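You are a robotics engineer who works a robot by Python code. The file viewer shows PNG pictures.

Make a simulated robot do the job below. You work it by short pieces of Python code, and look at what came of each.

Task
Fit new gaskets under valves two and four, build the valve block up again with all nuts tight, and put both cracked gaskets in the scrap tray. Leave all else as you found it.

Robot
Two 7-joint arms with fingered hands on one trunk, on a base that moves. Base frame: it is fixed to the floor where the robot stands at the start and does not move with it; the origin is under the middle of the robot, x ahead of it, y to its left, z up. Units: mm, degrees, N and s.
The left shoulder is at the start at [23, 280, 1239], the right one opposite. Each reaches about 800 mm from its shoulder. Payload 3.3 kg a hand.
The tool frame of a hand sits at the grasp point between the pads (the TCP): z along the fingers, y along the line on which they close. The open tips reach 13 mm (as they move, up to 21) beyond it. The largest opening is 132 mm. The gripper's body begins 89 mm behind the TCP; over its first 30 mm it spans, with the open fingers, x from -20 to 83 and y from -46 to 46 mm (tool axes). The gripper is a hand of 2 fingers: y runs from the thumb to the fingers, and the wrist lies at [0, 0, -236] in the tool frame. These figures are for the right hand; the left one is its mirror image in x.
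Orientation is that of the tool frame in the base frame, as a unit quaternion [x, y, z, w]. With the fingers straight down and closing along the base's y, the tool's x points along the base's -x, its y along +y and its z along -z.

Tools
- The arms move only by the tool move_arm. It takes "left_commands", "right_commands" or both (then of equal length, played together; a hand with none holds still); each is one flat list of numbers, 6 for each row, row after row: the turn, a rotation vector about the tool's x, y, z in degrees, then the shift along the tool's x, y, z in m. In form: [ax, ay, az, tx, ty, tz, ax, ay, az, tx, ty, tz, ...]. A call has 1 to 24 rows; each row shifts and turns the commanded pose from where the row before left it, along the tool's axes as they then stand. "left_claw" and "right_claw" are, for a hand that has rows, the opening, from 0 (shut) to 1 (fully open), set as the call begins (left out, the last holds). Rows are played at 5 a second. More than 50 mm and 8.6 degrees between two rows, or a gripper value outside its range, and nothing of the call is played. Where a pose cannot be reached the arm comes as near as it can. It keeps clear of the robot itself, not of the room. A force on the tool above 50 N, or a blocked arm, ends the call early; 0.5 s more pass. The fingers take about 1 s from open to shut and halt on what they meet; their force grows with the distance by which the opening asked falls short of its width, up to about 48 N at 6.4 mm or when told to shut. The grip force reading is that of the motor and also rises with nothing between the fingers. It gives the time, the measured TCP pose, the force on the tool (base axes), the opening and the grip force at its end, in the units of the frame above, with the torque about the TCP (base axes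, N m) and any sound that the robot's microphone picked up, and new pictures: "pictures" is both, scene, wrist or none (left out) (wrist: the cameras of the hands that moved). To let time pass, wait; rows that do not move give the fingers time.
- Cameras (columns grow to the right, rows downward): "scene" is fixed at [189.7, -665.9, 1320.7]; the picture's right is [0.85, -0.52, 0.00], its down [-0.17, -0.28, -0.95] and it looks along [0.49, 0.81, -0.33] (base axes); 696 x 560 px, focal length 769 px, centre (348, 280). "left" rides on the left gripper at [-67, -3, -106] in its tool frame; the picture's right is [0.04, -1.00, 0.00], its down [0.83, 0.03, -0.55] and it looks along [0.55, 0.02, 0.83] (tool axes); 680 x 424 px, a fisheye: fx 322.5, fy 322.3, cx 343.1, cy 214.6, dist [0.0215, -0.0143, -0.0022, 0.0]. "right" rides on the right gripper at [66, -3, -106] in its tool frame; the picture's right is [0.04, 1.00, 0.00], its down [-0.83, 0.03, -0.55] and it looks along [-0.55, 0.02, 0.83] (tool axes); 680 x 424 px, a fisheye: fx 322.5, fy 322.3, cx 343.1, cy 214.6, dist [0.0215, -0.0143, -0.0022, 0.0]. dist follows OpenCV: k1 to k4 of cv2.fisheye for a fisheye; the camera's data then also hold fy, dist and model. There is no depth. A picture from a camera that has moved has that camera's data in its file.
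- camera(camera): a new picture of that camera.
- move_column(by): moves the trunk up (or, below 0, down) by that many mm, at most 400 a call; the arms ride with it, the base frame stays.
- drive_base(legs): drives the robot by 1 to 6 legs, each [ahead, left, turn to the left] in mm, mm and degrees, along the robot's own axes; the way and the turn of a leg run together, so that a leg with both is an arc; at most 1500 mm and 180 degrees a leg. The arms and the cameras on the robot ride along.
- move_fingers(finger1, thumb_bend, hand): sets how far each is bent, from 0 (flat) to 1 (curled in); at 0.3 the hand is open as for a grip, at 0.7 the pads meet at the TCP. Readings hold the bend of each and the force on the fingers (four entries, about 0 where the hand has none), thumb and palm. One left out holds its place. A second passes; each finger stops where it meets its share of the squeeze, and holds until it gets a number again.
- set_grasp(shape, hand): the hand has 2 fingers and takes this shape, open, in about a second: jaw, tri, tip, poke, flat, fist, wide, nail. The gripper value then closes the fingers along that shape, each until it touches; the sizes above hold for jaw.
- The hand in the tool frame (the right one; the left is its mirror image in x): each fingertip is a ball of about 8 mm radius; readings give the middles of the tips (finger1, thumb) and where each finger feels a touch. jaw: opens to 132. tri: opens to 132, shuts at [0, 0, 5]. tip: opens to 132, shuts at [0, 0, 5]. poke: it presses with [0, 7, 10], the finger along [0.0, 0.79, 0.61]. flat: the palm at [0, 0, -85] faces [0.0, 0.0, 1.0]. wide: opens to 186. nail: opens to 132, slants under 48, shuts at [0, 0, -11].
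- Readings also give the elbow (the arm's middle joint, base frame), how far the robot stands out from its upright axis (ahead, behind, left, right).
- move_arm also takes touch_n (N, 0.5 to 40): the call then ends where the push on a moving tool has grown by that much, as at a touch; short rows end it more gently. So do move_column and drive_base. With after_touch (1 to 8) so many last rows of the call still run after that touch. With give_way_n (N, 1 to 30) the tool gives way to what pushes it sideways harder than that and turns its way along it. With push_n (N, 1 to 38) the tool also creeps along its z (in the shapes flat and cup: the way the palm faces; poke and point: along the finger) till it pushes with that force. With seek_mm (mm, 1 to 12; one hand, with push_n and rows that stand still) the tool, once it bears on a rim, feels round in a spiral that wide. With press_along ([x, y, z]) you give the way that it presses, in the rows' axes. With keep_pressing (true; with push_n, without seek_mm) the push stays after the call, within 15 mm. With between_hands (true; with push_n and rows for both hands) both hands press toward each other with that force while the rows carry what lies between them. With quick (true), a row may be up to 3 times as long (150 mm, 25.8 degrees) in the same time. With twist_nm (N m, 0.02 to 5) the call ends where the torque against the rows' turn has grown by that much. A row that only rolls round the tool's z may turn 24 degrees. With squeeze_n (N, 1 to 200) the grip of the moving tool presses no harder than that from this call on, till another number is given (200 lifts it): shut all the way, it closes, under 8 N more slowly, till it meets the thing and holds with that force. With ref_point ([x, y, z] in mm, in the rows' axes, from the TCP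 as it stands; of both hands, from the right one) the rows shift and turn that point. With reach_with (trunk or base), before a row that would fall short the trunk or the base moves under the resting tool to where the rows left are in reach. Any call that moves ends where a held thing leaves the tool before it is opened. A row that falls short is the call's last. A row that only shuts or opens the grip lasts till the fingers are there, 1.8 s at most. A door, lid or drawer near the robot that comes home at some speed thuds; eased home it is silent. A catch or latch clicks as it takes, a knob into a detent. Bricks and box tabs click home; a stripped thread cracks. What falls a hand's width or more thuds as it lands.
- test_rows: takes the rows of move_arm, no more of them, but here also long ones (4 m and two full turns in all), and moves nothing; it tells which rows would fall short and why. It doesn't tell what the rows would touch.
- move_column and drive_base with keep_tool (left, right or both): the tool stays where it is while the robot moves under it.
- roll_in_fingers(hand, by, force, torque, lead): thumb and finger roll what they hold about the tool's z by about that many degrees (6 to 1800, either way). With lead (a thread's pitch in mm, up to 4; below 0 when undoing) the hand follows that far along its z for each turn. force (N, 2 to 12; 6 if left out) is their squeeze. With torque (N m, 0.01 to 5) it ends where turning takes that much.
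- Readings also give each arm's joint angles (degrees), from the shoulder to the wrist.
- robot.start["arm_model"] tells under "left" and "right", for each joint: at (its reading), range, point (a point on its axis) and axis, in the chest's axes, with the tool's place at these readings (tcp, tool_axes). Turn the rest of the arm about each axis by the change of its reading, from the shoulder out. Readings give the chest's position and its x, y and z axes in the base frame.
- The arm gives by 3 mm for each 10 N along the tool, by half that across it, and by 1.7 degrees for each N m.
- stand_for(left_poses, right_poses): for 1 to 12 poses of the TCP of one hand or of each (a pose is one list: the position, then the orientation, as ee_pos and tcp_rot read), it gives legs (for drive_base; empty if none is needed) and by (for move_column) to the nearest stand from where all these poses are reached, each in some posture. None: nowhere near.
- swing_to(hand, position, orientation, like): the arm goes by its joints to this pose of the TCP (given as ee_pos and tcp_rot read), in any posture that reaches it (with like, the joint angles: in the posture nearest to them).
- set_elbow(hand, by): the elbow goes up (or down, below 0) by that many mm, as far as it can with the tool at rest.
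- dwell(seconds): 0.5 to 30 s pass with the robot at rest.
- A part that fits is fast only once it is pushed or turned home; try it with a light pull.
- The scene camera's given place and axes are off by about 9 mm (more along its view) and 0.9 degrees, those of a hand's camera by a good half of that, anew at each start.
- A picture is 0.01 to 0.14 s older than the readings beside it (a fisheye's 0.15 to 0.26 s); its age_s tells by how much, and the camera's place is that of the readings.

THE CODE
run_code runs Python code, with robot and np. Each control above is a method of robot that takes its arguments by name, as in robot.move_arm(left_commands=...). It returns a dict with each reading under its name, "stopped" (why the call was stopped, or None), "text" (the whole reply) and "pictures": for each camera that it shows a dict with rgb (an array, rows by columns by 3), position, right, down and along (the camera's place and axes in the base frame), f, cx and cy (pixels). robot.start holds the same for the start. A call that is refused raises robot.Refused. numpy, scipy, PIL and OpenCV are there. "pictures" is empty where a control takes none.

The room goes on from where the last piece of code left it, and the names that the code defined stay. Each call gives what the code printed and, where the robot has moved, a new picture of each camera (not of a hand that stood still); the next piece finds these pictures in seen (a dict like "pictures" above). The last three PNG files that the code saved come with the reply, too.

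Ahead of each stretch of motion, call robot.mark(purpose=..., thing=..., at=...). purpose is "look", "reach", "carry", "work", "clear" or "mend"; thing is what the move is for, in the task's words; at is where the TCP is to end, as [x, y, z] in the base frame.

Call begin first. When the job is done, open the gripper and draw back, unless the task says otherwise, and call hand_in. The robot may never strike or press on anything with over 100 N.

Request:
begin()

```text
The code runs in /workdir/runs/start0.
t: 0.0
left_ee_pos: [389.4, 126.8, 1255.2]
left_tcp_rot: [0.001, 1.0, 0.001, -0.001]
left_contact_force: [0.0, -0.6, -0.2]
left_moment: [-0.03, -0.01, 0.01]
left_finger_gap: 131.9
left_finger_force: 0.1
left_shape: jaw
left_bend: [0.3, 0.3]
left_finger forces: [0.1, 0.0, 0.0, 0.0, 0.0, 0.0]
left_fingertips: [[-0.5, 72.7, 4.9], [0.2, -74.5, 5.2]]
left_joint angles: [154.9, -10.4, -142.4, 66.0, -71.0, 81.5, -122.8]
left_elbow: [168.6, 211.1, 1484.2]
right_ee_pos: [275.3, -212.3, 1154.3]
right_tcp_rot: [0.0, 1.0, 0.0, -0.001]
right_contact_force: [-0.9, 0.0, 0.2]
right_moment: [0.01, -0.03, 0.01]
right_finger_gap: 132.0
right_finger_force: 0.0
right_shape: jaw
right_bend: [0.3, 0.3]
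right_finger forces: [0.0, 0.1, 0.0, 0.0, 0.0, 0.0]
right_fingertips: [[-0.5, 74.1, 4.8], [0.1, -73.8, 5.3]]
right_joint angles: [140.4, 32.4, -95.0, 124.6, -83.5, 46.5, 93.1]
right_elbow: [194.2, -411.4, 1435.5]
trunk travel left (down, up): [-520.0, 240.0]
robot x, y, heading: [1.0, -4.1, -0.1]
stands out: [480.0, 280.0, 340.0, 473.0]
chest position: [6.7, -0.7, 1239.8]
chest axes: [[0.9998, 0.0, -0.0186], [0.0, 1.0, 0.0009], [0.0186, -0.0009, 0.9998]]
at 0 s; pictures: scene, right, left
```

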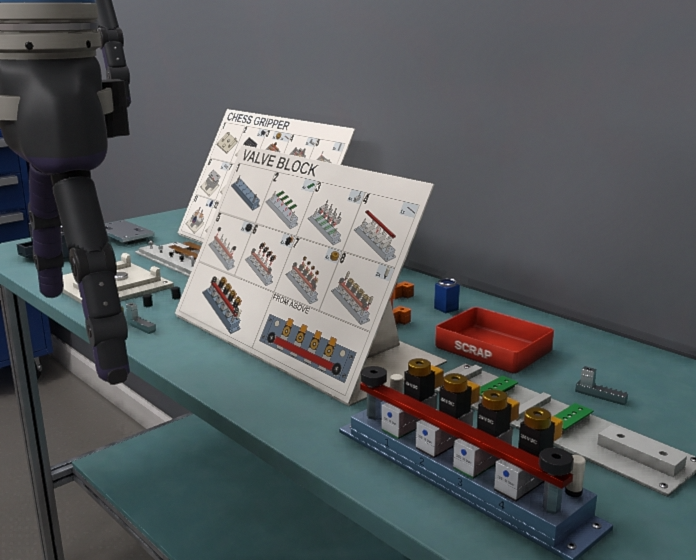

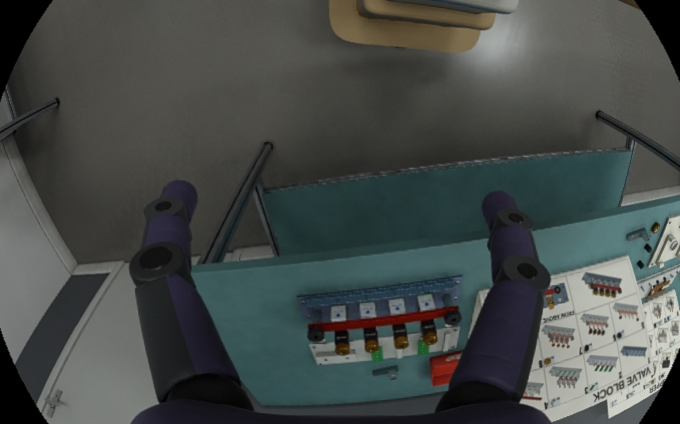

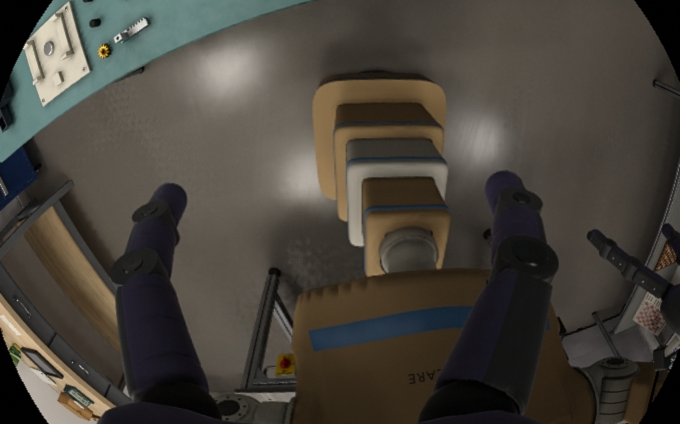

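```python
from PIL import Image
import cv2, json
s=robot.start
print(s.keys())
for k,p in s['pictures'].items():
    print(k,{a:(b if a!='rgb' else b.shape) for a,b in p.items()})
print(s['arm_model'])
def crop(p,box,z,name):
    im=p['rgb'] if isinstance(p,dict) else p
    x0,y0,x1,y1=box
    c=cv2.resize(np.ascontiguousarray(im[y0:y1,x0:x1]),None,fx=z,fy=z,interpolation=cv2.INTER_CUBIC)
    Image.fromarray(c).save(name)
P=s['pictures']
crop(P['scene'],(165,130,445,410),4,'a.png')
crop(P['scene'],(330,270,696,560),3,'b.png')
crop(P['right'],(280,250,500,410),5,'c.png')
```

```text
dict_keys(['stopped', 'text', 't', 'left_ee_pos', 'left_tcp_rot', 'left_contact_force', 'left_moment', 'left_finger_gap', 'left_finger_force', 'left_shape', 'left_bend', 'left_finger forces', 'left_fingertips', 'left_joint angles', 'left_elbow', 'right_ee_pos', 'right_tcp_rot', 'right_contact_force', 'right_moment', 'right_finger_gap', 'right_finger_force', 'right_shape', 'right_bend', 'right_finger forces', 'right_fingertips', 'right_joint angles', 'right_elbow', 'trunk travel left (down, up)', 'robot x, y, heading', 'stands out', 'chest position', 'chest axes', 'pictures', 'arm_model'])
scene {'position': array([ 189.7, -665.9, 1320.7]), 'right': array([ 0.8522, -0.5231,  0.    ]), 'down': array([-0.1704, -0.2776, -0.9455]), 'along': array([ 0.4946,  0.8058, -0.3257]), 'f': 769.3, 'cx': 348.0, 'cy': 280.0, 'age_s': 0.045, 'rgb': (560, 696, 3)}
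right {'position': array([ 208.8, -215.4, 1261.8]), 'right': array([-0.0415,  0.9991,  0.0023]), 'down': array([0.8337, 0.0334, 0.5513]), 'along': array([ 0.5507,  0.0248, -0.8344]), 'f': 322.5, 'cx': 343.1, 'cy': 214.6, 'fy': 322.3, 'dist': array([ 0.0215, -0.0143, -0.0022,  0.    ]), 'model': 'fisheye', 'age_s': 0.23, 'rgb': (424, 680, 3)}
left {'position': array([ 456.2,  123.7, 1358.9]), 'right': array([-0.0386, -0.9993, -0.001 ]), 'down': array([-0.8314,  0.0316,  0.5546]), 'along': array([-0.5542,  0.0222, -0.832 ]), 'f': 322.5, 'cx': 343.1, 'cy': 214.6, 'fy': 322.3, 'dist': array([ 0.0215, -0.0143, -0.0022,  0.    ]), 'model': 'fisheye', 'age_s': 0.17, 'rgb': (424, 680, 3)}
{'left': {'at': [154.93, -10.36, -142.45, 65.97, -70.98, 81.49, -122.77], 'range': [[-66.0, 170.0], [-23.0, 147.0], [-147.0, 147.0], [2.0, 144.0], [-84.0, 84.0], [-115.0, 115.0], [-172.0, 172.0]], 'point': [[16.2, 215.3, 0.7], [16.2, 281.4, 0.6], [52.3, 265.7, 78.6], [155.8, 212.3, 248.3], [313.8, 91.6, 270.1], [372.9, 129.5, 260.8], [374.0, 129.4, 205.8]], 'axis': [[0.0, -1.0, 0.0009], [-0.9071, 0.0004, 0.4209], [-0.414, 0.179, -0.8925], [0.6129, 0.7797, -0.1279], [-0.1041, -0.0809, -0.9913], [-0.5408, 0.8411, -0.0118], [-0.0205, 0.0009, 0.9998]], 'slides': [False, False, False, False, False, False, False], 'tcp': [377.8, 129.3, 24.5], 'tool_axes': [[-0.9998, 0.0003, -0.0205], [0.0003, 1.0, -0.0008], [0.0205, -0.0009, -0.9998]]}, 'right': {'at': [140.44, 32.36, -95.04, 124.57, -83.54, 46.52, 93.11], 'range': [[-66.0, 170.0], [-23.0, 147.0], [-147.0, 147.0], [2.0, 144.0], [-84.0, 84.0], [-115.0, 115.0], [-172.0, 172.0]], 'point': [[16.1, -213.0, 1.1], [16.1, -279.1, 1.2], [63.0, -325.8, 58.2], [183.7, -410.9, 201.5], [208.7, -212.6, 207.0], [261.0, -209.9, 159.4], [262.2, -209.9, 104.4]], 'axis':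 [[0.0, -1.0, 0.0009], [0.7729, -0.0006, -0.6345], [0.5359, -0.5347, 0.6534], [-0.7401, 0.0748, 0.6683], [0.6718, 0.0373, 0.7398], [-0.053, 0.9986, -0.0022], [0.0209, -0.0011, -0.9998]], 'slides': [False, False, False, False, False, False, False], 'tcp': [266.0, -210.1, -76.9], 'tool_axes': [[-0.9998, 0.0012, -0.0209], [0.0012, 1.0, -0.0011], [0.0209, -0.0011, -0.9998]]}}
at 0 s; pictures: a.png, b.png, c.png
```

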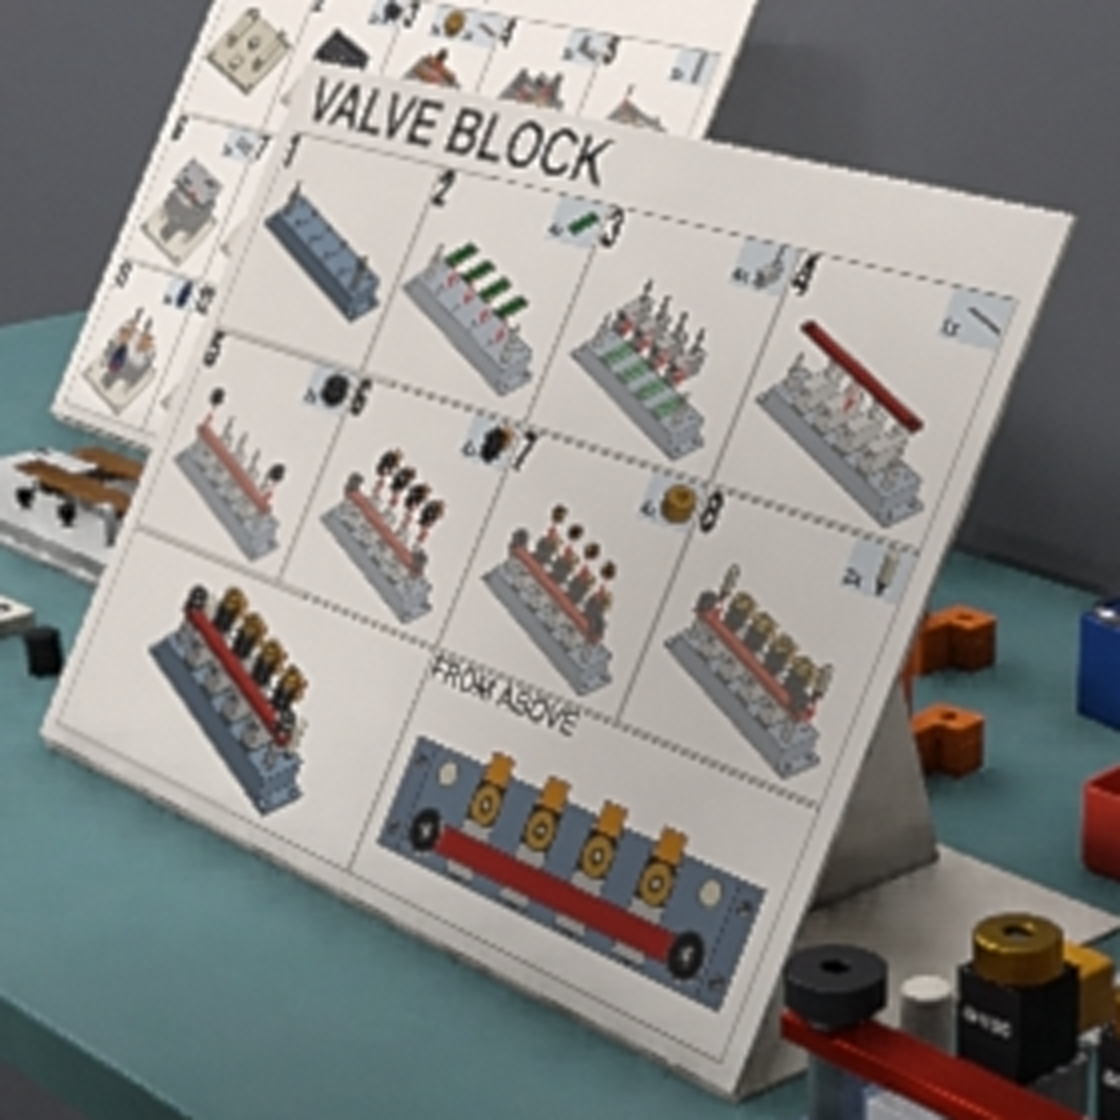

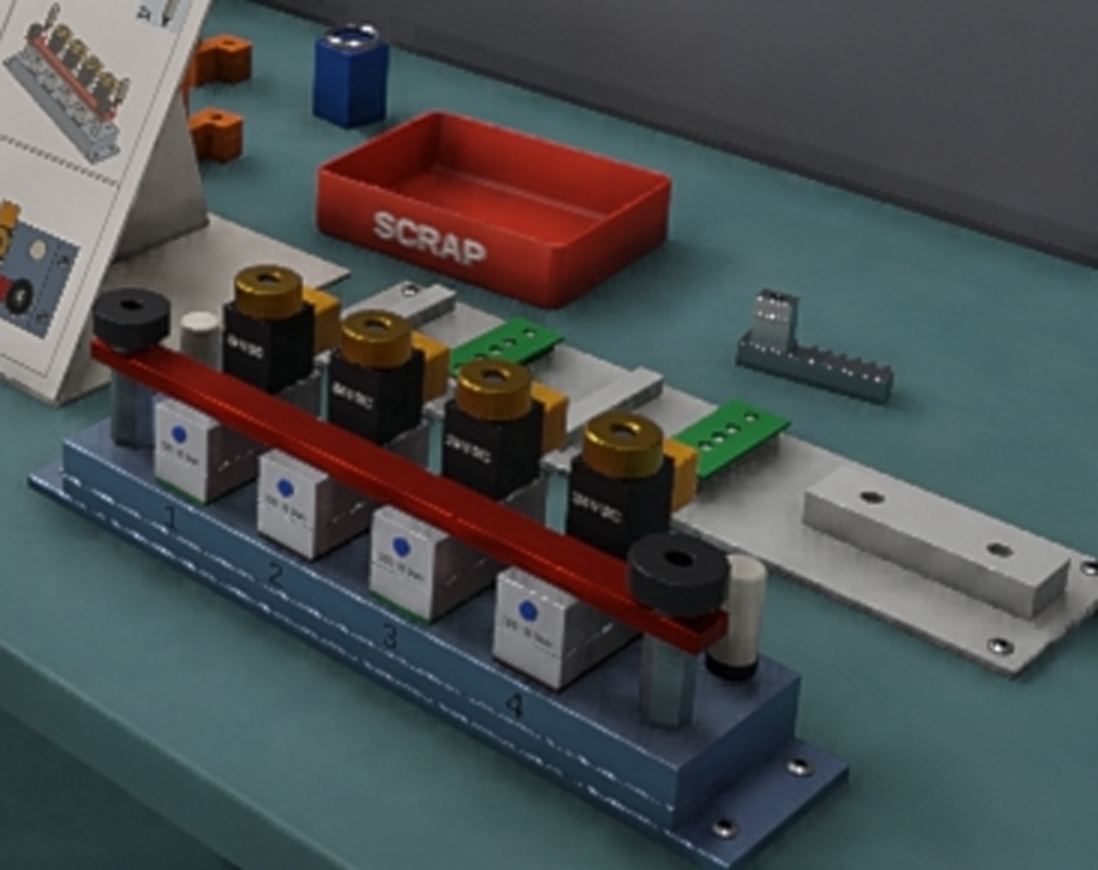

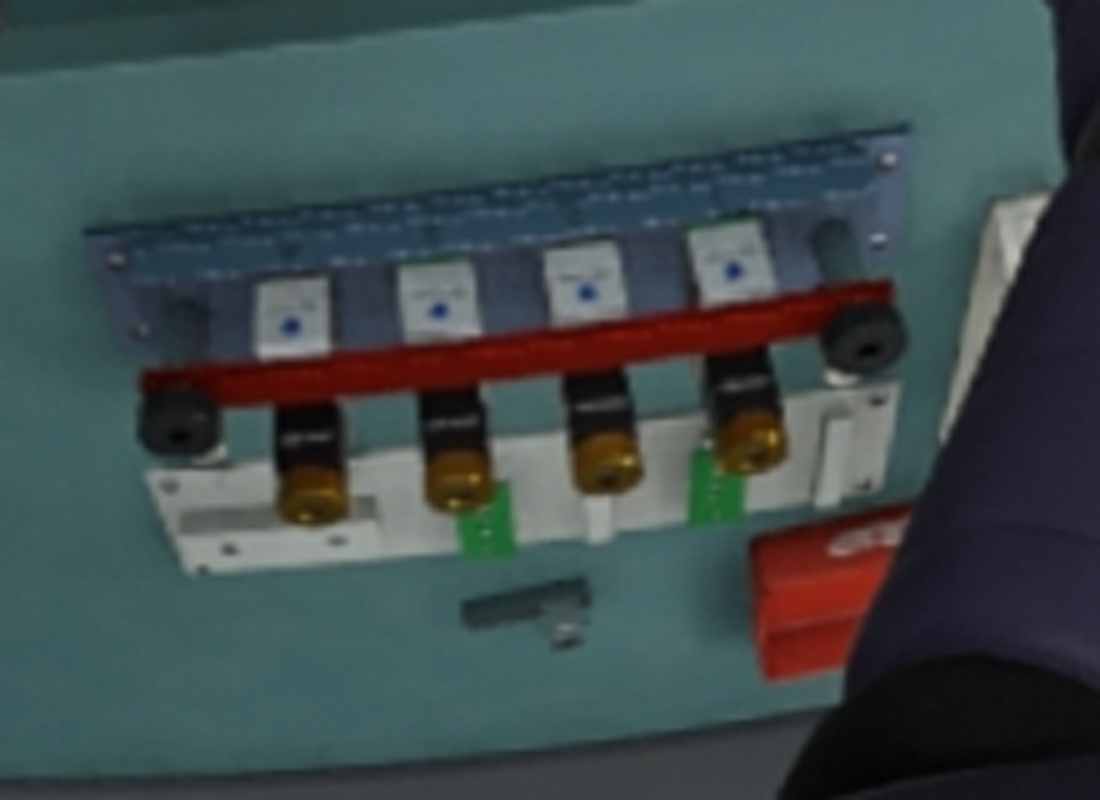

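```python
from scipy.spatial.transform import Rotation as Rot
from scipy.optimize import least_squares
def avg(cam,n=8):
    ps=[robot.camera(camera=cam)['pictures'][cam] for i in range(n)]
    p=dict(ps[-1]); p['rgb']=np.clip(np.mean([q['rgb'].astype(float) for q in ps],0)+.5,0,255).astype(np.uint8)
    return p
def ray(p,u,v):
    x=(u-p['cx'])/p['f']; y=(v-p['cy'])/p.get('fy',p['f'])
    if p.get('model')=='fisheye':
        td=np.hypot(x,y); th=td; k=p['dist']
        for i in range(20):
            th=td/(1+k[0]*th**2+k[1]*th**4+k[2]*th**6+k[3]*th**8)
        sc=np.sin(th)/max(td,1e-9); d=np.array([x*sc,y*sc,np.cos(th)])
    else: d=np.array([x,y,1.]); d/=np.linalg.norm(d)
    w=d[0]*p['right']+d[1]*p['down']+d[2]*p['along']
    return w/np.linalg.norm(w)
def proj(p,X):
    X=np.asarray(X,float); d=X-p['position']
    x=d@p['right']; y=d@p['down']; z=d@p['along']
    if p.get('model')=='fisheye':
        r=np.hypot(x,y); th=np.arctan2(r,z); k=p['dist']
        td=th*(1+k[0]*th**2+k[1]*th**4+k[2]*th**6+k[3]*th**8)
        sc=td/np.maximum(r,1e-9)
        return np.stack([p['cx']+p['f']*x*sc,p['cy']+p['fy']*y*sc],-1)
    return np.stack([p['cx']+p['f']*x/z,p['cy']+p['f']*y/z],-1)
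def tri(obs):
    A=np.zeros((3,3));b=np.zeros(3)
    for p,u,v in obs:
        d=ray(p,u,v);M=np.eye(3)-np.outer(d,d);A+=M;b+=M@p['position']
    X=np.linalg.solve(A,b)
    return X,[np.round(proj(p,X)-[u,v],1) for p,u,v in obs]
def onz(p,u,v,z):
    d=ray(p,u,v);return p['position']+d*(z-p['position'][2])/d[2]
S0=avg('scene',12);R0=avg('right',12)
print(robot.camera(camera='scene')['t'] if 't' in robot.camera(camera='scene') else '')
crop(S0,(330,340,530,490),6,'a.png')
crop(S0,(496,370,696,560),6,'b.png')
src=np.float32([[243,147],[433,184],[349,403],[177,314]])
H=cv2.getPerspectiveTransform(src,np.float32([[0,0],[1400,0],[1400,1100],[0,1100]]))
Image.fromarray(cv2.warpPerspective(S0['rgb'],H,(1400,1100),flags=cv2.INTER_CUBIC)).save('c.png')
def sb(x,y): return (330+(x+.5)/3-.5,270+(y+.5)/3-.5)
def rc(x,y): return (280+(x+.5)/5-.5,250+(y+.5)/5-.5)
pairs={'nutL':((130,305),(868,348)),'nutR':((678,558),(180,434)),'b1':((268,279),(757,453)),'b2':((376,325),(608,473)),'b3':((494,375),(459,492)),'b4':((623,432),(313,505)),
'dot1':((179,433),(734,270)),'dot2':((286,488),(587,291)),'dot3':((401,546),(439,310)),'dot4':((528,610),(291,326)),'scrR1':((724,828),(116,260)),'scrR2':((799,767),(141,329)),'h1':((872,497),(337,540)),'h2':((1000,549),(231,549)),'pl':((1000,646),(168,485)),'pl2':((1090,567),(203,570)),'pl3':((410,289),(866,485))}
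for k,(a,b) in pairs.items():
    X,e=tri([(S0,*sb(*a)),(R0,*rc(*b))]);print(k,X.round(1),e)
```

```text
nutL [622.5 -13.6 942. ] [array([-0.4,  0.7]), array([0. , 0.5])]
nutR [ 672.8 -242.3  939.1] [array([-0.1,  0.1]), array([0., 0.])]
b1 [661.9 -46.1 955.9] [array([-0.4,  0.8]), array([0.1, 0.5])]
b2 [671.7 -96.7 955.7] [array([-0.5,  0.9]), array([0.1, 0.6])]
b3 [ 682.3 -146.7  955.6] [array([-0.4,  0.8]), array([0. , 0.5])]
b4 [ 693.6 -196.1  954. ] [array([-0.3,  0.6]), array([0. , 0.3])]
dot1 [616.2 -56.4 910.5] [array([-0.2,  0.4]), array([0. , 0.3])]
dot2 [ 627.6 -105.7  909.1] [array([-0.1,  0.2]), array([0. , 0.1])]
dot3 [ 638.  -155.4  908.9] [array([-0.1,  0.1]), array([0., 0.])]
dot4 [ 648.4 -205.4  908.6] [array([-0. , -0.1]), array([ 0., -0.])]
scrR1 [ 672.8 -271.   859.7] [array([ 0.1, -0.3]), array([ 0. , -0.2])]
scrR2 [ 714.7 -263.   859.9] [array([-0.1,  0.1]), array([0. , 0.1])]
h1 [ 846.3 -179.3  875.2] [array([-0.1,  0.2]), array([0. , 0.1])]
h2 [ 858.  -226.6  874.2] [array([-0.1,  0.1]), array([0., 0.])]
pl [ 823.5 -254.9  862.2] [array([ 0. , -0.2]), array([ 0. , -0.1])]
pl2 [ 893.5 -240.2  863.9] [array([ 0.4, -1.1]), array([-0. , -0.5])]
pl3 [828.7  66.  864.9] [array([-0.4,  0.8]), array([0. , 0.5])]
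at 0 s; pictures: a.png, b.png, c.png
```

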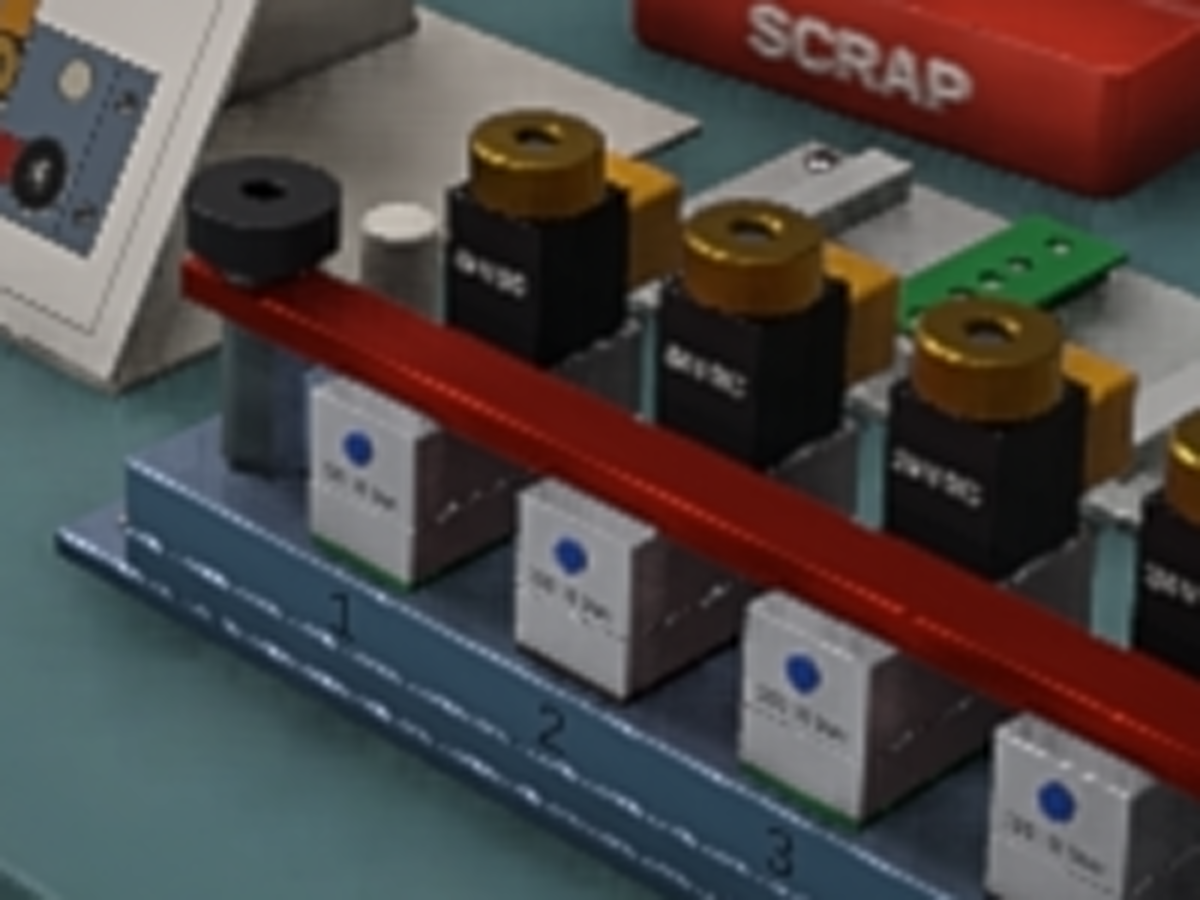

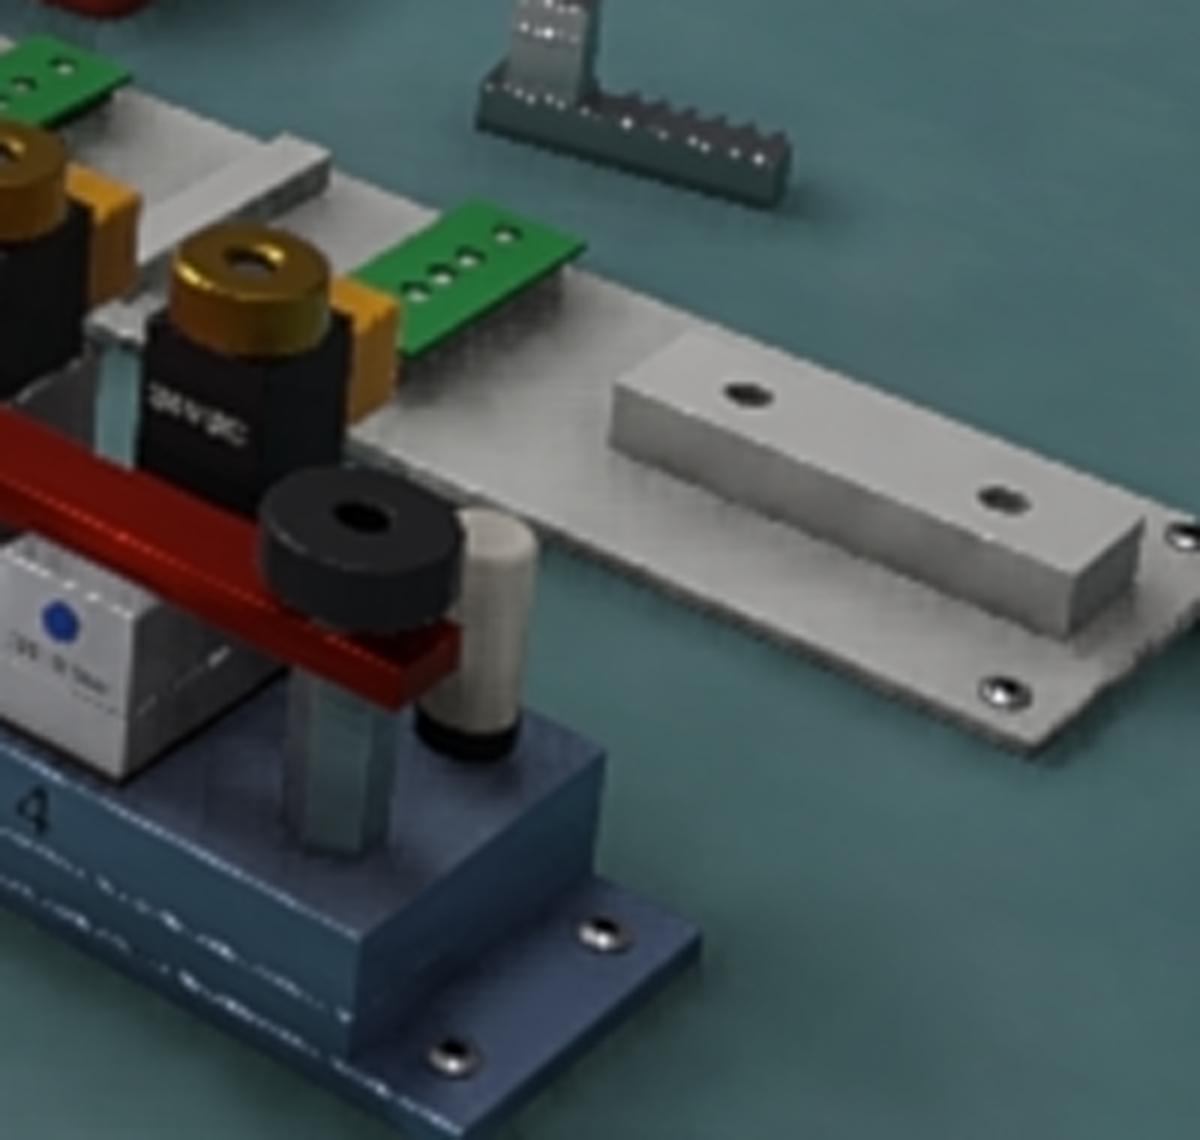

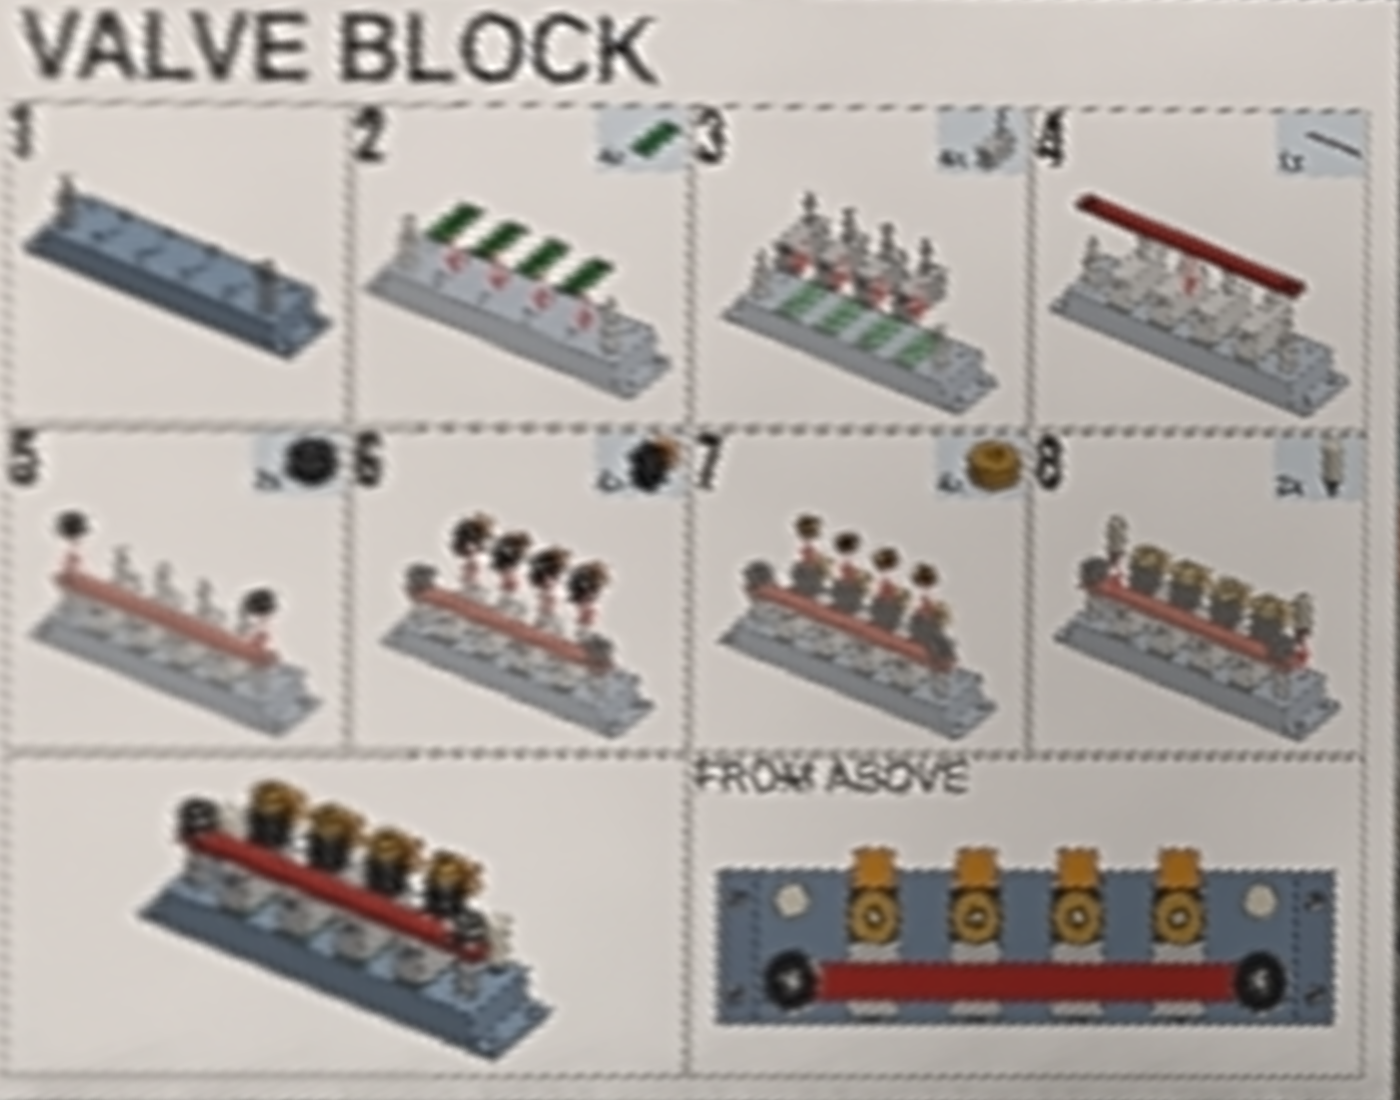

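```python
crop(R0,(440,190,680,424),5,'a.png')
crop(R0,(170,220,490,424),4,'b.png')
for nm,uv in {'sheetBR':(349,403),'sheetBL':(177,314),'footR':(447,360),'edge1':(0,272),'edge2':(200,417),'edge3':(408,556),'trayFL':(437,348),'trayFR':(514,371),'trayBR':(552,348),'rack1':(576,392),'rack2':(626,404),'wall1':(460,278),'wall2':(690,357)}.items():
    print(nm,onz(S0,*uv,856).round(0))
for uv in [(200,265),(300,259),(400,248),(480,238),(640,202),(262,404),(400,401)]:
    print(uv,onz(R0,*uv,856).round(0))
```

```text
sheetBR [646.  75. 856.]
sheetBL [566. 485. 856.]
footR [833. 112. 856.]
edge1 [353. 872. 856.]
edge2 [472. 140. 856.]
edge3 [ 539. -201.  856.]
trayFL [846. 152. 856.]
trayFR [889.  35. 856.]
trayBR [991.  64. 856.]
rack1 [914. -54. 856.]
rack2 [ 943. -110.  856.]
wall1 [1080.  384.  856.]
wall2 [1136.  -63.  856.]
(200, 265) [ 597. -459.  856.]
(300, 259) [ 569. -272.  856.]
(400, 248) [ 539. -107.  856.]
(480, 238) [515.  30. 856.]
(640, 202) [421. 407. 856.]
(262, 404) [1201. -429.  856.]
(400, 401) [1145.   -3.  856.]
at 0 s; pictures: a.png, b.png
```

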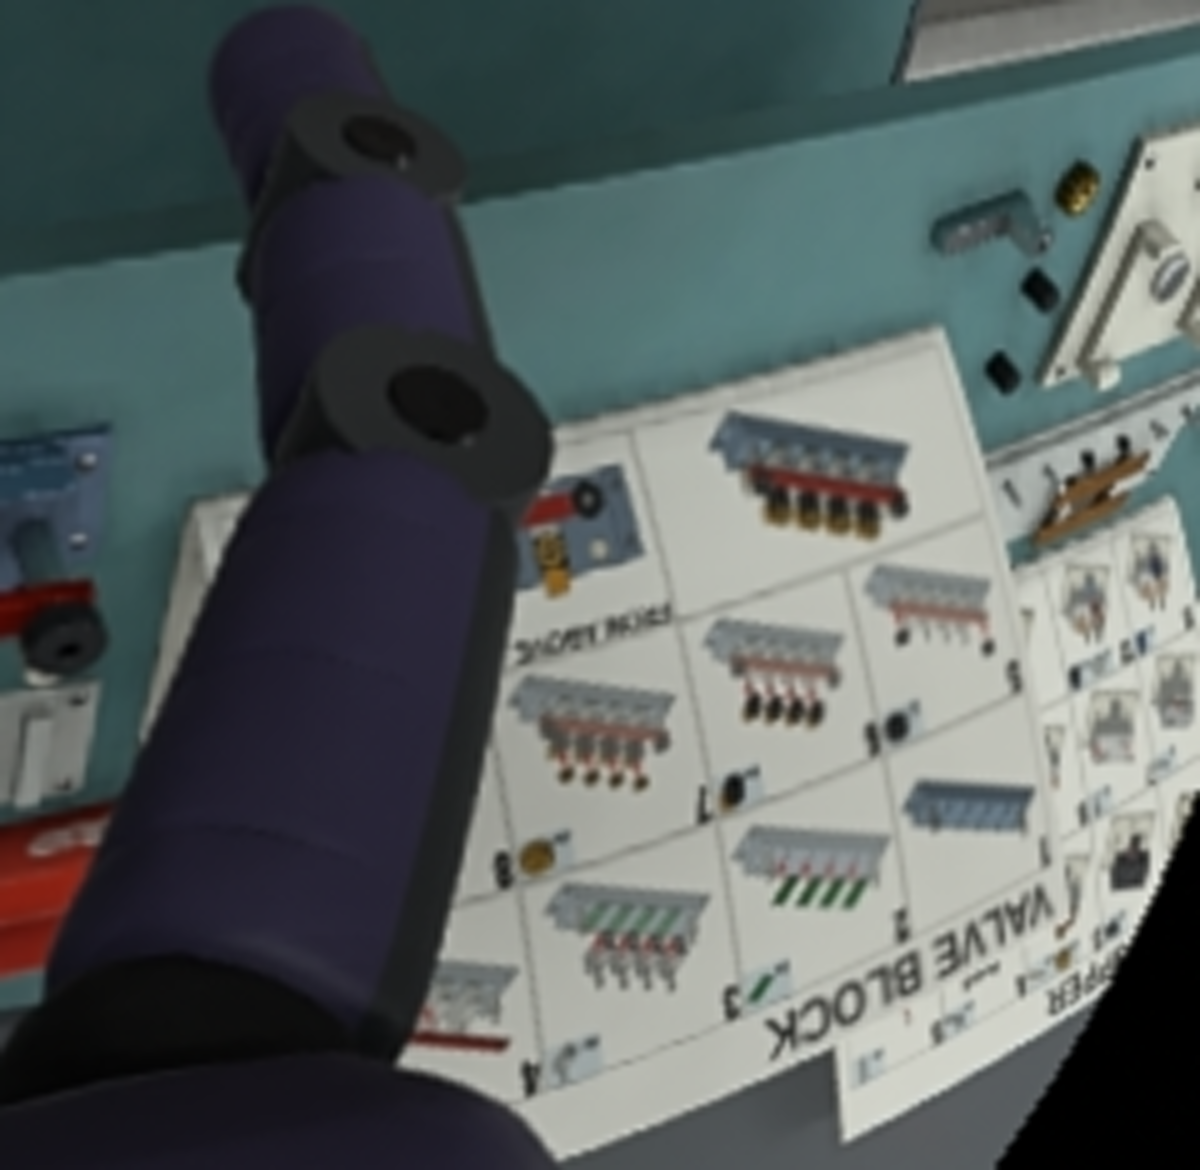

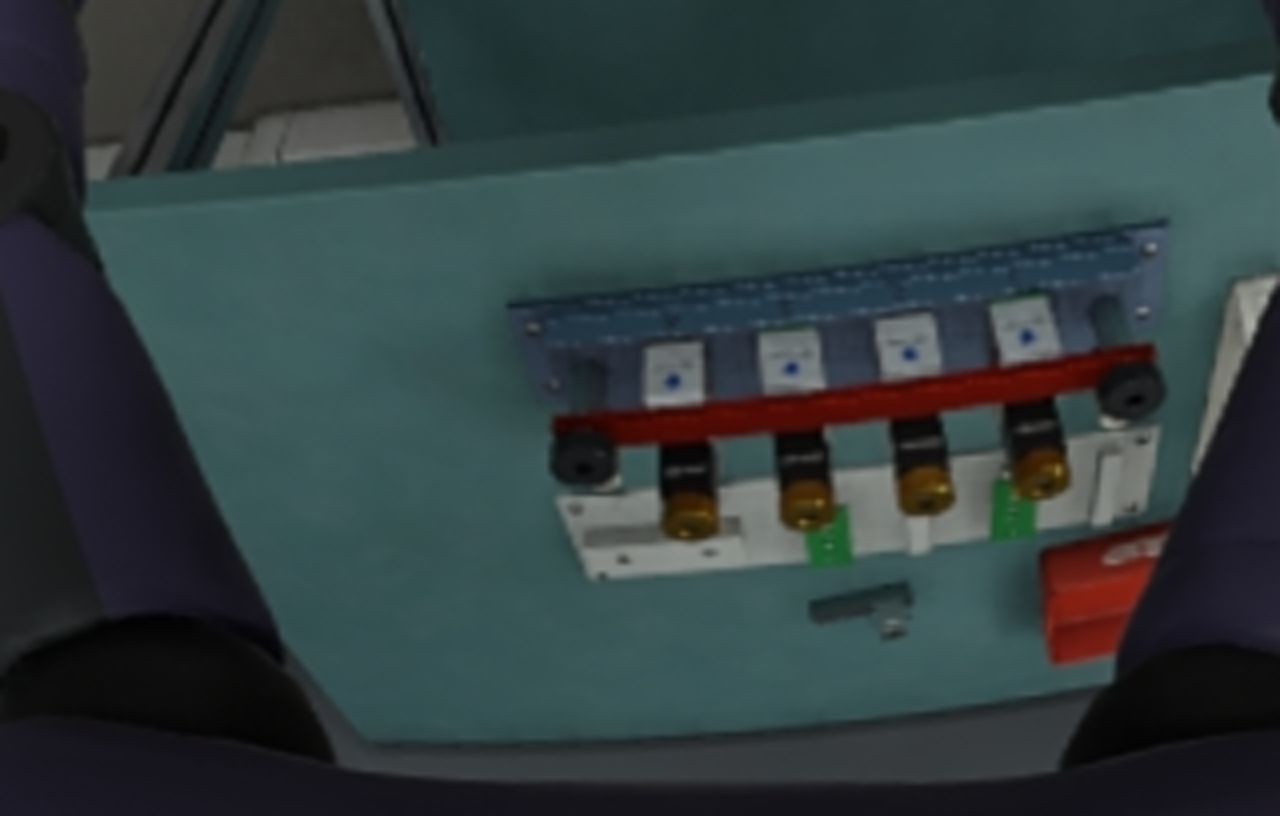

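```python
L0=avg('left',6)
crop(L0,(280,50,500,300),4,'a.png')
print('feet',onz(R0,268,145,0).round(0),onz(R0,598,114,0).round(0))
for z in (250,300,350,400): print(z,onz(R0,265,190,z).round(0),onz(R0,633,150,z).round(0),onz(S0,72,462,z).round(0))
for z in (100,200,300): print('base',z,[onz(R0,*uv,z).round(0) for uv in [(335,38),(478,50),(400,48)]],[onz(L0,*uv,z).round(0) for uv in [(316,85),(444,85),(320,195)]])
# sheet top right corner
d=ray(S0,433,184);n=np.array([-0.19,0.98,0]);p0=np.array([646,75,856.])
print('sheetTR',(S0['position']+d*((p0-S0['position'])@n)/(d@n)).round(0))
def Rdown(yaw): return Rot.from_euler('z',yaw,degrees=True)*Rot.from_quat([0,1,0,0])
def pose(p,R): return list(map(float,p))+list(map(float,R.as_quat()))
A=12.4
for nm,ps in {'nuts':[(622,-13,935),(672,-242,935)],'nuts+rack':[(622,-13,935),(672,-242,935),(815,-15,875),(835,-110,875)],'all':[(622,-13,935),(672,-242,935),(815,-15,875),(835,-110,875),(720,-380,870),(905,85,900)]}.items():
    r=robot.stand_for(right_poses=[pose(p,Rdown(A)) for p in ps]);print(nm,r.get('text'))
```

```text
feet [ 702. -509.    0.] [ 403. 1041.    0.]
250 [ 780. -474.  250.] [ 478. 1099.  250.] [ 479. 1142.  250.]
300 [ 752. -462.  300.] [ 464. 1034.  300.] [ 466. 1058.  300.]
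350 [ 724. -449.  350.] [451. 969. 350.] [452. 973. 350.]
400 [ 696. -436.  400.] [438. 904. 400.] [439. 889. 400.]
base 100 [array([ 255., -239.,  100.]), array([243., 277., 100.]), array([275., -13., 100.])] [array([223., 239., 100.]), array([ 219., -266.,  100.]), array([-272.,  258.,  100.])]
base 200 [array([ 251., -237.,  200.]), array([240., 234., 200.]), array([270., -30., 200.])] [array([242., 230., 200.]), array([ 238., -235.,  200.]), array([-214.,  247.,  200.])]
base 300 [array([ 247., -235.,  300.]), array([237., 192., 300.]), array([264., -47., 300.])] [array([260., 220., 300.]), array([ 257., -204.,  300.]), array([-156.,  236.,  300.])]
sheetTR [ 789.  103. 1117.]
nuts legs: [[225.0, 75.0, 0.0]]
by: 0.0
nuts+rack legs: [[375.0, 75.0, 0.0]]
by: -100.0
all legs: [[375.0, 75.0, 0.0], [0.0, 0.0, 30.0]]
by: 100.0
at 0 s; pictures: scene, a.png
```

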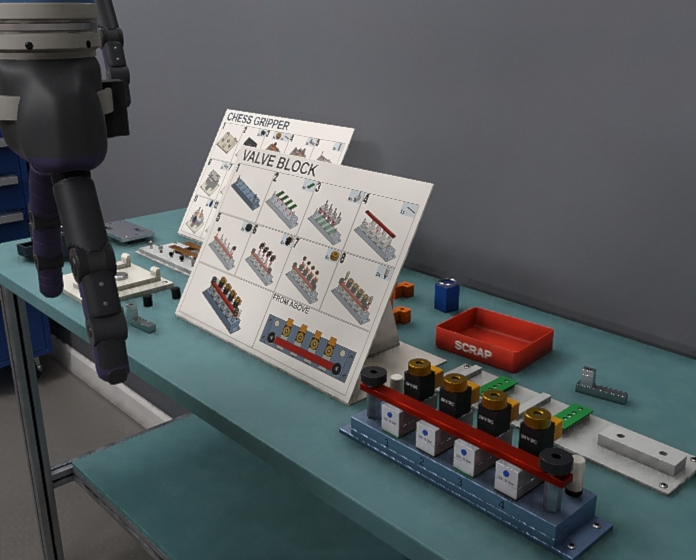

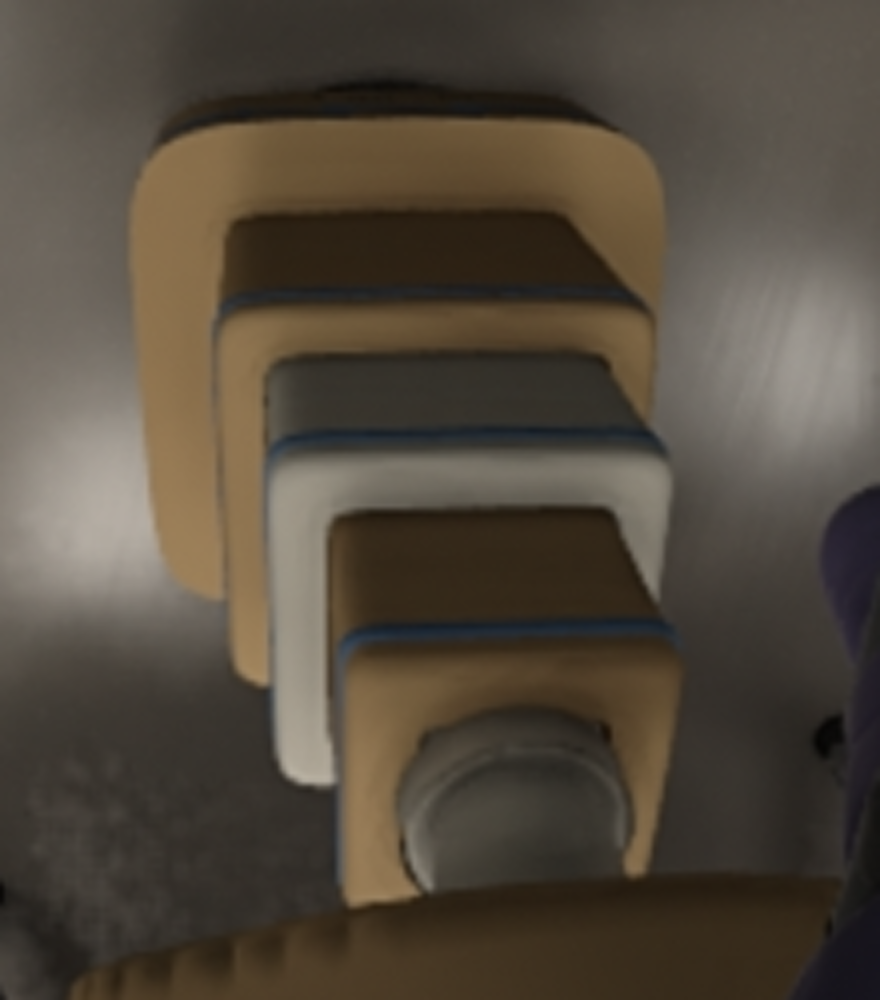

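```python
def la(x,y): return (280+(x+.5)/4-.5,50+(y+.5)/4-.5)
for nm,l,r in [('base',(132,200),(664,200)),('box1',(218,320),(655,320)),('box2',(270,465),(672,470)),('box3',(342,660),(682,655))]:
    dl=ray(L0,*la(*l));dr=ray(L0,*la(*r))
    zs=np.arange(0,1200,5.);k=np.argmin([abs(onz(L0,*la(*l),z)[1]+onz(L0,*la(*r),z)[1]+4) for z in zs])
    print(nm,onz(L0,*la(*l),zs[k]).round(0),onz(L0,*la(*r),zs[k]).round(0))
AM=s['arm_model']
def fk(hand,q):
    m=AM[hand];R=np.eye(3);t=np.zeros(3);pts=[]
    for a0,a,p,ax in zip(m['at'],q,m['point'],m['axis']):
        p=np.array(p);ax=np.array(ax)/np.linalg.norm(ax)
        pts.append(R@p+t)
        Ri=Rot.from_rotvec(ax*np.radians(a-a0)).as_matrix()
        t=R@(p-Ri@p)+t;R=R@Ri
    return R@np.array(m['tcp'])+t,R@np.array(m['tool_axes']).T,pts
def ik(hand,p,R,chest,head,q0):
    C=Rot.from_euler('z',head,degrees=True).as_matrix()
    pl=C.T@(np.array(p)-chest);Rl=C.T@R.as_matrix()
    rg=np.array(AM[hand]['range']);mid=rg.mean(1);hw=(rg[:,1]-rg[:,0])/2
    def f(q):
        a,b,_=fk(hand,q)
        return np.r_[a-pl,200*Rot.from_matrix(b.T@Rl).as_rotvec(),0.5*((q-mid)/hw)**3]
    r=least_squares(f,np.clip(q0,rg[:,0]+1,rg[:,1]-1),bounds=(rg[:,0],rg[:,1]))
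    return r.x,np.linalg.norm(r.fun[:6]),C@fk(hand,r.x)[2][3]+chest
hd=10.3;nb=np.array([np.cos(np.radians(hd)),np.sin(np.radians(hd)),0]);lb=np.array([-nb[1],nb[0],0])
T={'nutL':((622,-13,935),Rdown(A)),'nutR':((672,-242,935),Rdown(A)),'bar+':((647,-128,920),Rdown(A+90)),'bar-':((647,-128,920),Rdown(A-90)),'g1':((815,-15,875),Rdown(A)),'g2':((835,-110,875),Rdown(A)),'park':((720,-380,870),Rdown(A)),'tray':((905,90,900),Rot.from_rotvec(-np.radians(20)*lb)*Rdown(A))}
for D,b0,cz in [(190,20,1240),(190,60,1240),(220,40,1240),(220,40,1140),(190,40,1340)]:
    c=nb*(512-D)+lb*b0;print('D',D,b0,cz,c.round(0))
    for k,(p,R) in T.items():
        q,e,el=ik('right',p,R,c+[7,0,cz],hd,np.array(AM['right']['at']));print('  ',k,q.round(0),round(e,1),el.round(0))
```

```text
base [183. 248. 180.] [ 177. -251.  180.]
box1 [152. 163. 450.] [ 147. -166.  450.]
box2 [113. 128. 625.] [ 104. -132.  625.]
box3 [ 75.  92. 790.] [ 72. -95. 790.]
D 190 20 1240 [313.  77.   0.]
   nutL [ 111.   13. -116.  124.  -61.    6.  105.] 0.0 [ 663. -187. 1334.]
   nutR [ 116.   62. -125.  126.  -74.    3.   58.] 0.0 [ 576. -410. 1296.]
   bar+ [ 109.   38. -122.  130.  -66.   -0.   -4.] 0.0 [ 646. -310. 1309.]
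   bar- [ 92.  44. -97. 129. -84.  -2. 172.] 4.5 [ 645. -331. 1246.]
   g1 [  94.    6. -121.   60.  -65.   18.   55.] 0.0 [ 675. -151. 1249.]
   g2 [  95.   20. -120.   64.  -65.   16.   44.] 0.0 [ 677. -222. 1250.]
   park [  93.   74. -111.   92.  -72.    0.   16.] 0.0 [ 540. -443. 1237.]
   tray [  90.  -15. -127.   29.  -57.   16.   53.] 0.0 [ 640.  -50. 1223.]
D 190 60 1240 [306. 117.   0.]
   nutL [ 111.   21. -118.  128.  -62.    4.  101.] 0.0 [ 655. -190. 1332.]
   nutR [ 117.   69. -125.  121.  -77.    3.   48.] 0.0 [ 545. -392. 1285.]
   bar+ [ 110.   47. -123.  130.  -68.   -0.  -13.] 0.0 [ 619. -311. 1302.]
   bar- [ 109.   47. -122.  130.  -69.   -1.  167.] 0.0 [ 619. -312. 1299.]
   g1 [  95.   13. -120.   64.  -65.   17.   51.] 0.0 [ 671. -144. 1251.]
   g2 [  94.   25. -120.   63.  -66.   16.   38.] 0.0 [ 667. -206. 1249.]
   park [  92.   75. -110.   82.  -72.    3.    6.] 0.0 [ 530. -406. 1236.]
   tray [  87.   -3. -103.   35.  -65.   -4.   38.] 0.0 [ 655.  -60. 1220.]
D 220 40 1240 [280.  92.   0.]
   nutL [ 111.   18. -118.  119.  -62.    7.   96.] 0.0 [ 631. -194. 1330.]
   nutR [ 115.   61. -125.  116.  -73.    5.   50.] 0.0 [ 548. -391. 1296.]
   bar+ [ 109.   41. -122.  123.  -66.    2.  -14.] 0.0 [ 608. -309. 1305.]
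   bar- [ 108.   41. -120.  122.  -68.    2.  166.] 0.0 [ 608. -311. 1300.]
   g1 [  92.    2. -126.   43.  -65.   27.   45.] 0.0 [ 638. -115. 1236.]
   g2 [  92.   15. -124.   45.  -66.   24.   33.] 0.0 [ 645. -178. 1236.]
   park [  94.   68. -114.   79.  -71.    5.   10.] 0.0 [ 531. -412. 1239.]
   tray [  87.  -18. -147.   19.  -45.   33.   60.] 4.8 [ 602.  -31. 1204.]
D 220 40 1140 [280.  92.   0.]
   nutL [ 128.   19. -115.  121.  -62.   25.   98.] 0.0 [ 592. -210. 1306.]
   nutR [ 139.   56. -134.  117.  -78.   22.   51.] 0.0 [ 523. -384. 1265.]
   bar+ [ 129.   40. -123.  126.  -69.   21.  -12.] 0.0 [ 573. -313. 1281.]
   bar- [ 128.   41. -122.  126.  -70.   20.  168.] 0.0 [ 574. -315. 1277.]
   g1 [ 108.    3. -131.   55.  -66.   38.   51.] 0.0 [ 631. -124. 1214.]
   g2 [ 108.   15. -132.   56.  -68.   35.   39.] 0.0 [ 636. -185. 1213.]
   park [ 124.   66. -133.   84.  -80.   14.   12.] 0.0 [ 520. -412. 1201.]
   tray [ 100.  -18. -147.   23.  -51.   42.   59.] 0.6 [ 602.  -30. 1168.]
D 190 40 1340 [310.  97.   0.]
   nutL [  91.   16. -119.  116.  -63.  -11.   94.] 0.0 [ 675. -181. 1335.]
   nutR [  86.   65. -111.  113.  -68.  -11.   45.] 0.0 [ 573. -396. 1320.]
   bar+ [  86.   42. -117.  118.  -65.  -16.  -19.] 0.0 [ 642. -308. 1314.]
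   bar- [  84.   43. -114.  118.  -67.  -16.  161.] 0.0 [ 639. -310. 1307.]
   g1 [  76.    3. -114.   38.  -64.   10.   37.] 0.0 [ 657. -115. 1261.]
   g2 [  76.   17. -111.   41.  -64.    9.   27.] 0.0 [ 664. -182. 1263.]
   park [ 63.  67. -94.  74. -60.  -2.   4.] 0.0 [ 549. -406. 1278.]
   tray [  74.  -18. -147.   16.  -39.   24.   61.] 4.4 [ 617.  -28. 1245.]
at 0 s; pictures: none, as the robot has not moved
```

```python
robot.mark(purpose="reach",thing="valve block",at=[617,-52,1154])
r=robot.drive_base(legs=[[315,84,10.4]])
print(r['text'])
last=r
```

```text
t: 3.0
left_ee_pos: [669.4, 307.2, 1256.5]
left_tcp_rot: [-0.09, 0.996, 0.001, -0.001]
left_contact_force: [-0.3, 0.6, 0.8]
left_moment: [0.0, 0.01, -0.03]
left_finger_gap: 131.9
left_finger_force: 0.0
left_shape: jaw
left_bend: [0.3, 0.3]
left_finger forces: [0.0, 0.1, 0.1, 0.1, 0.1, 0.1]
left_fingertips: [[-0.5, 72.7, 4.9], [0.2, -74.5, 5.2]]
left_joint angles: [155.1, -10.5, -142.6, 66.0, -70.9, 81.8, -122.8]
left_elbow: [437.6, 349.9, 1482.7]
right_ee_pos: [617.3, -47.0, 1154.0]
right_tcp_rot: [-0.089, 0.996, 0.001, 0.0]
right_contact_force: [1.1, -0.7, 0.5]
right_moment: [-0.01, 0.01, -0.03]
right_finger_gap: 132.0
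right_finger_force: 0.1
right_shape: jaw
right_bend: [0.3, 0.3]
right_finger forces: [0.0, 0.0, 0.0, 0.0, 0.0, 0.0]
right_fingertips: [[-0.5, 74.1, 4.8], [0.1, -73.8, 5.3]]
right_joint angles: [140.5, 32.5, -94.9, 124.8, -83.5, 46.6, 93.3]
right_elbow: [575.3, -260.4, 1436.8]
trunk travel left (down, up): [-520.0, 240.0]
robot x, y, heading: [311.9, 111.5, 10.6]
stands out: [479.0, 284.0, 339.0, 474.0]
chest position: [316.7, 112.4, 1238.4]
chest axes: [[0.9837, 0.1789, -0.0181], [-0.1789, 0.9839, 0.0012], [0.0181, 0.0021, 0.9998]]
at 3 s; pictures: scene, right, left
```

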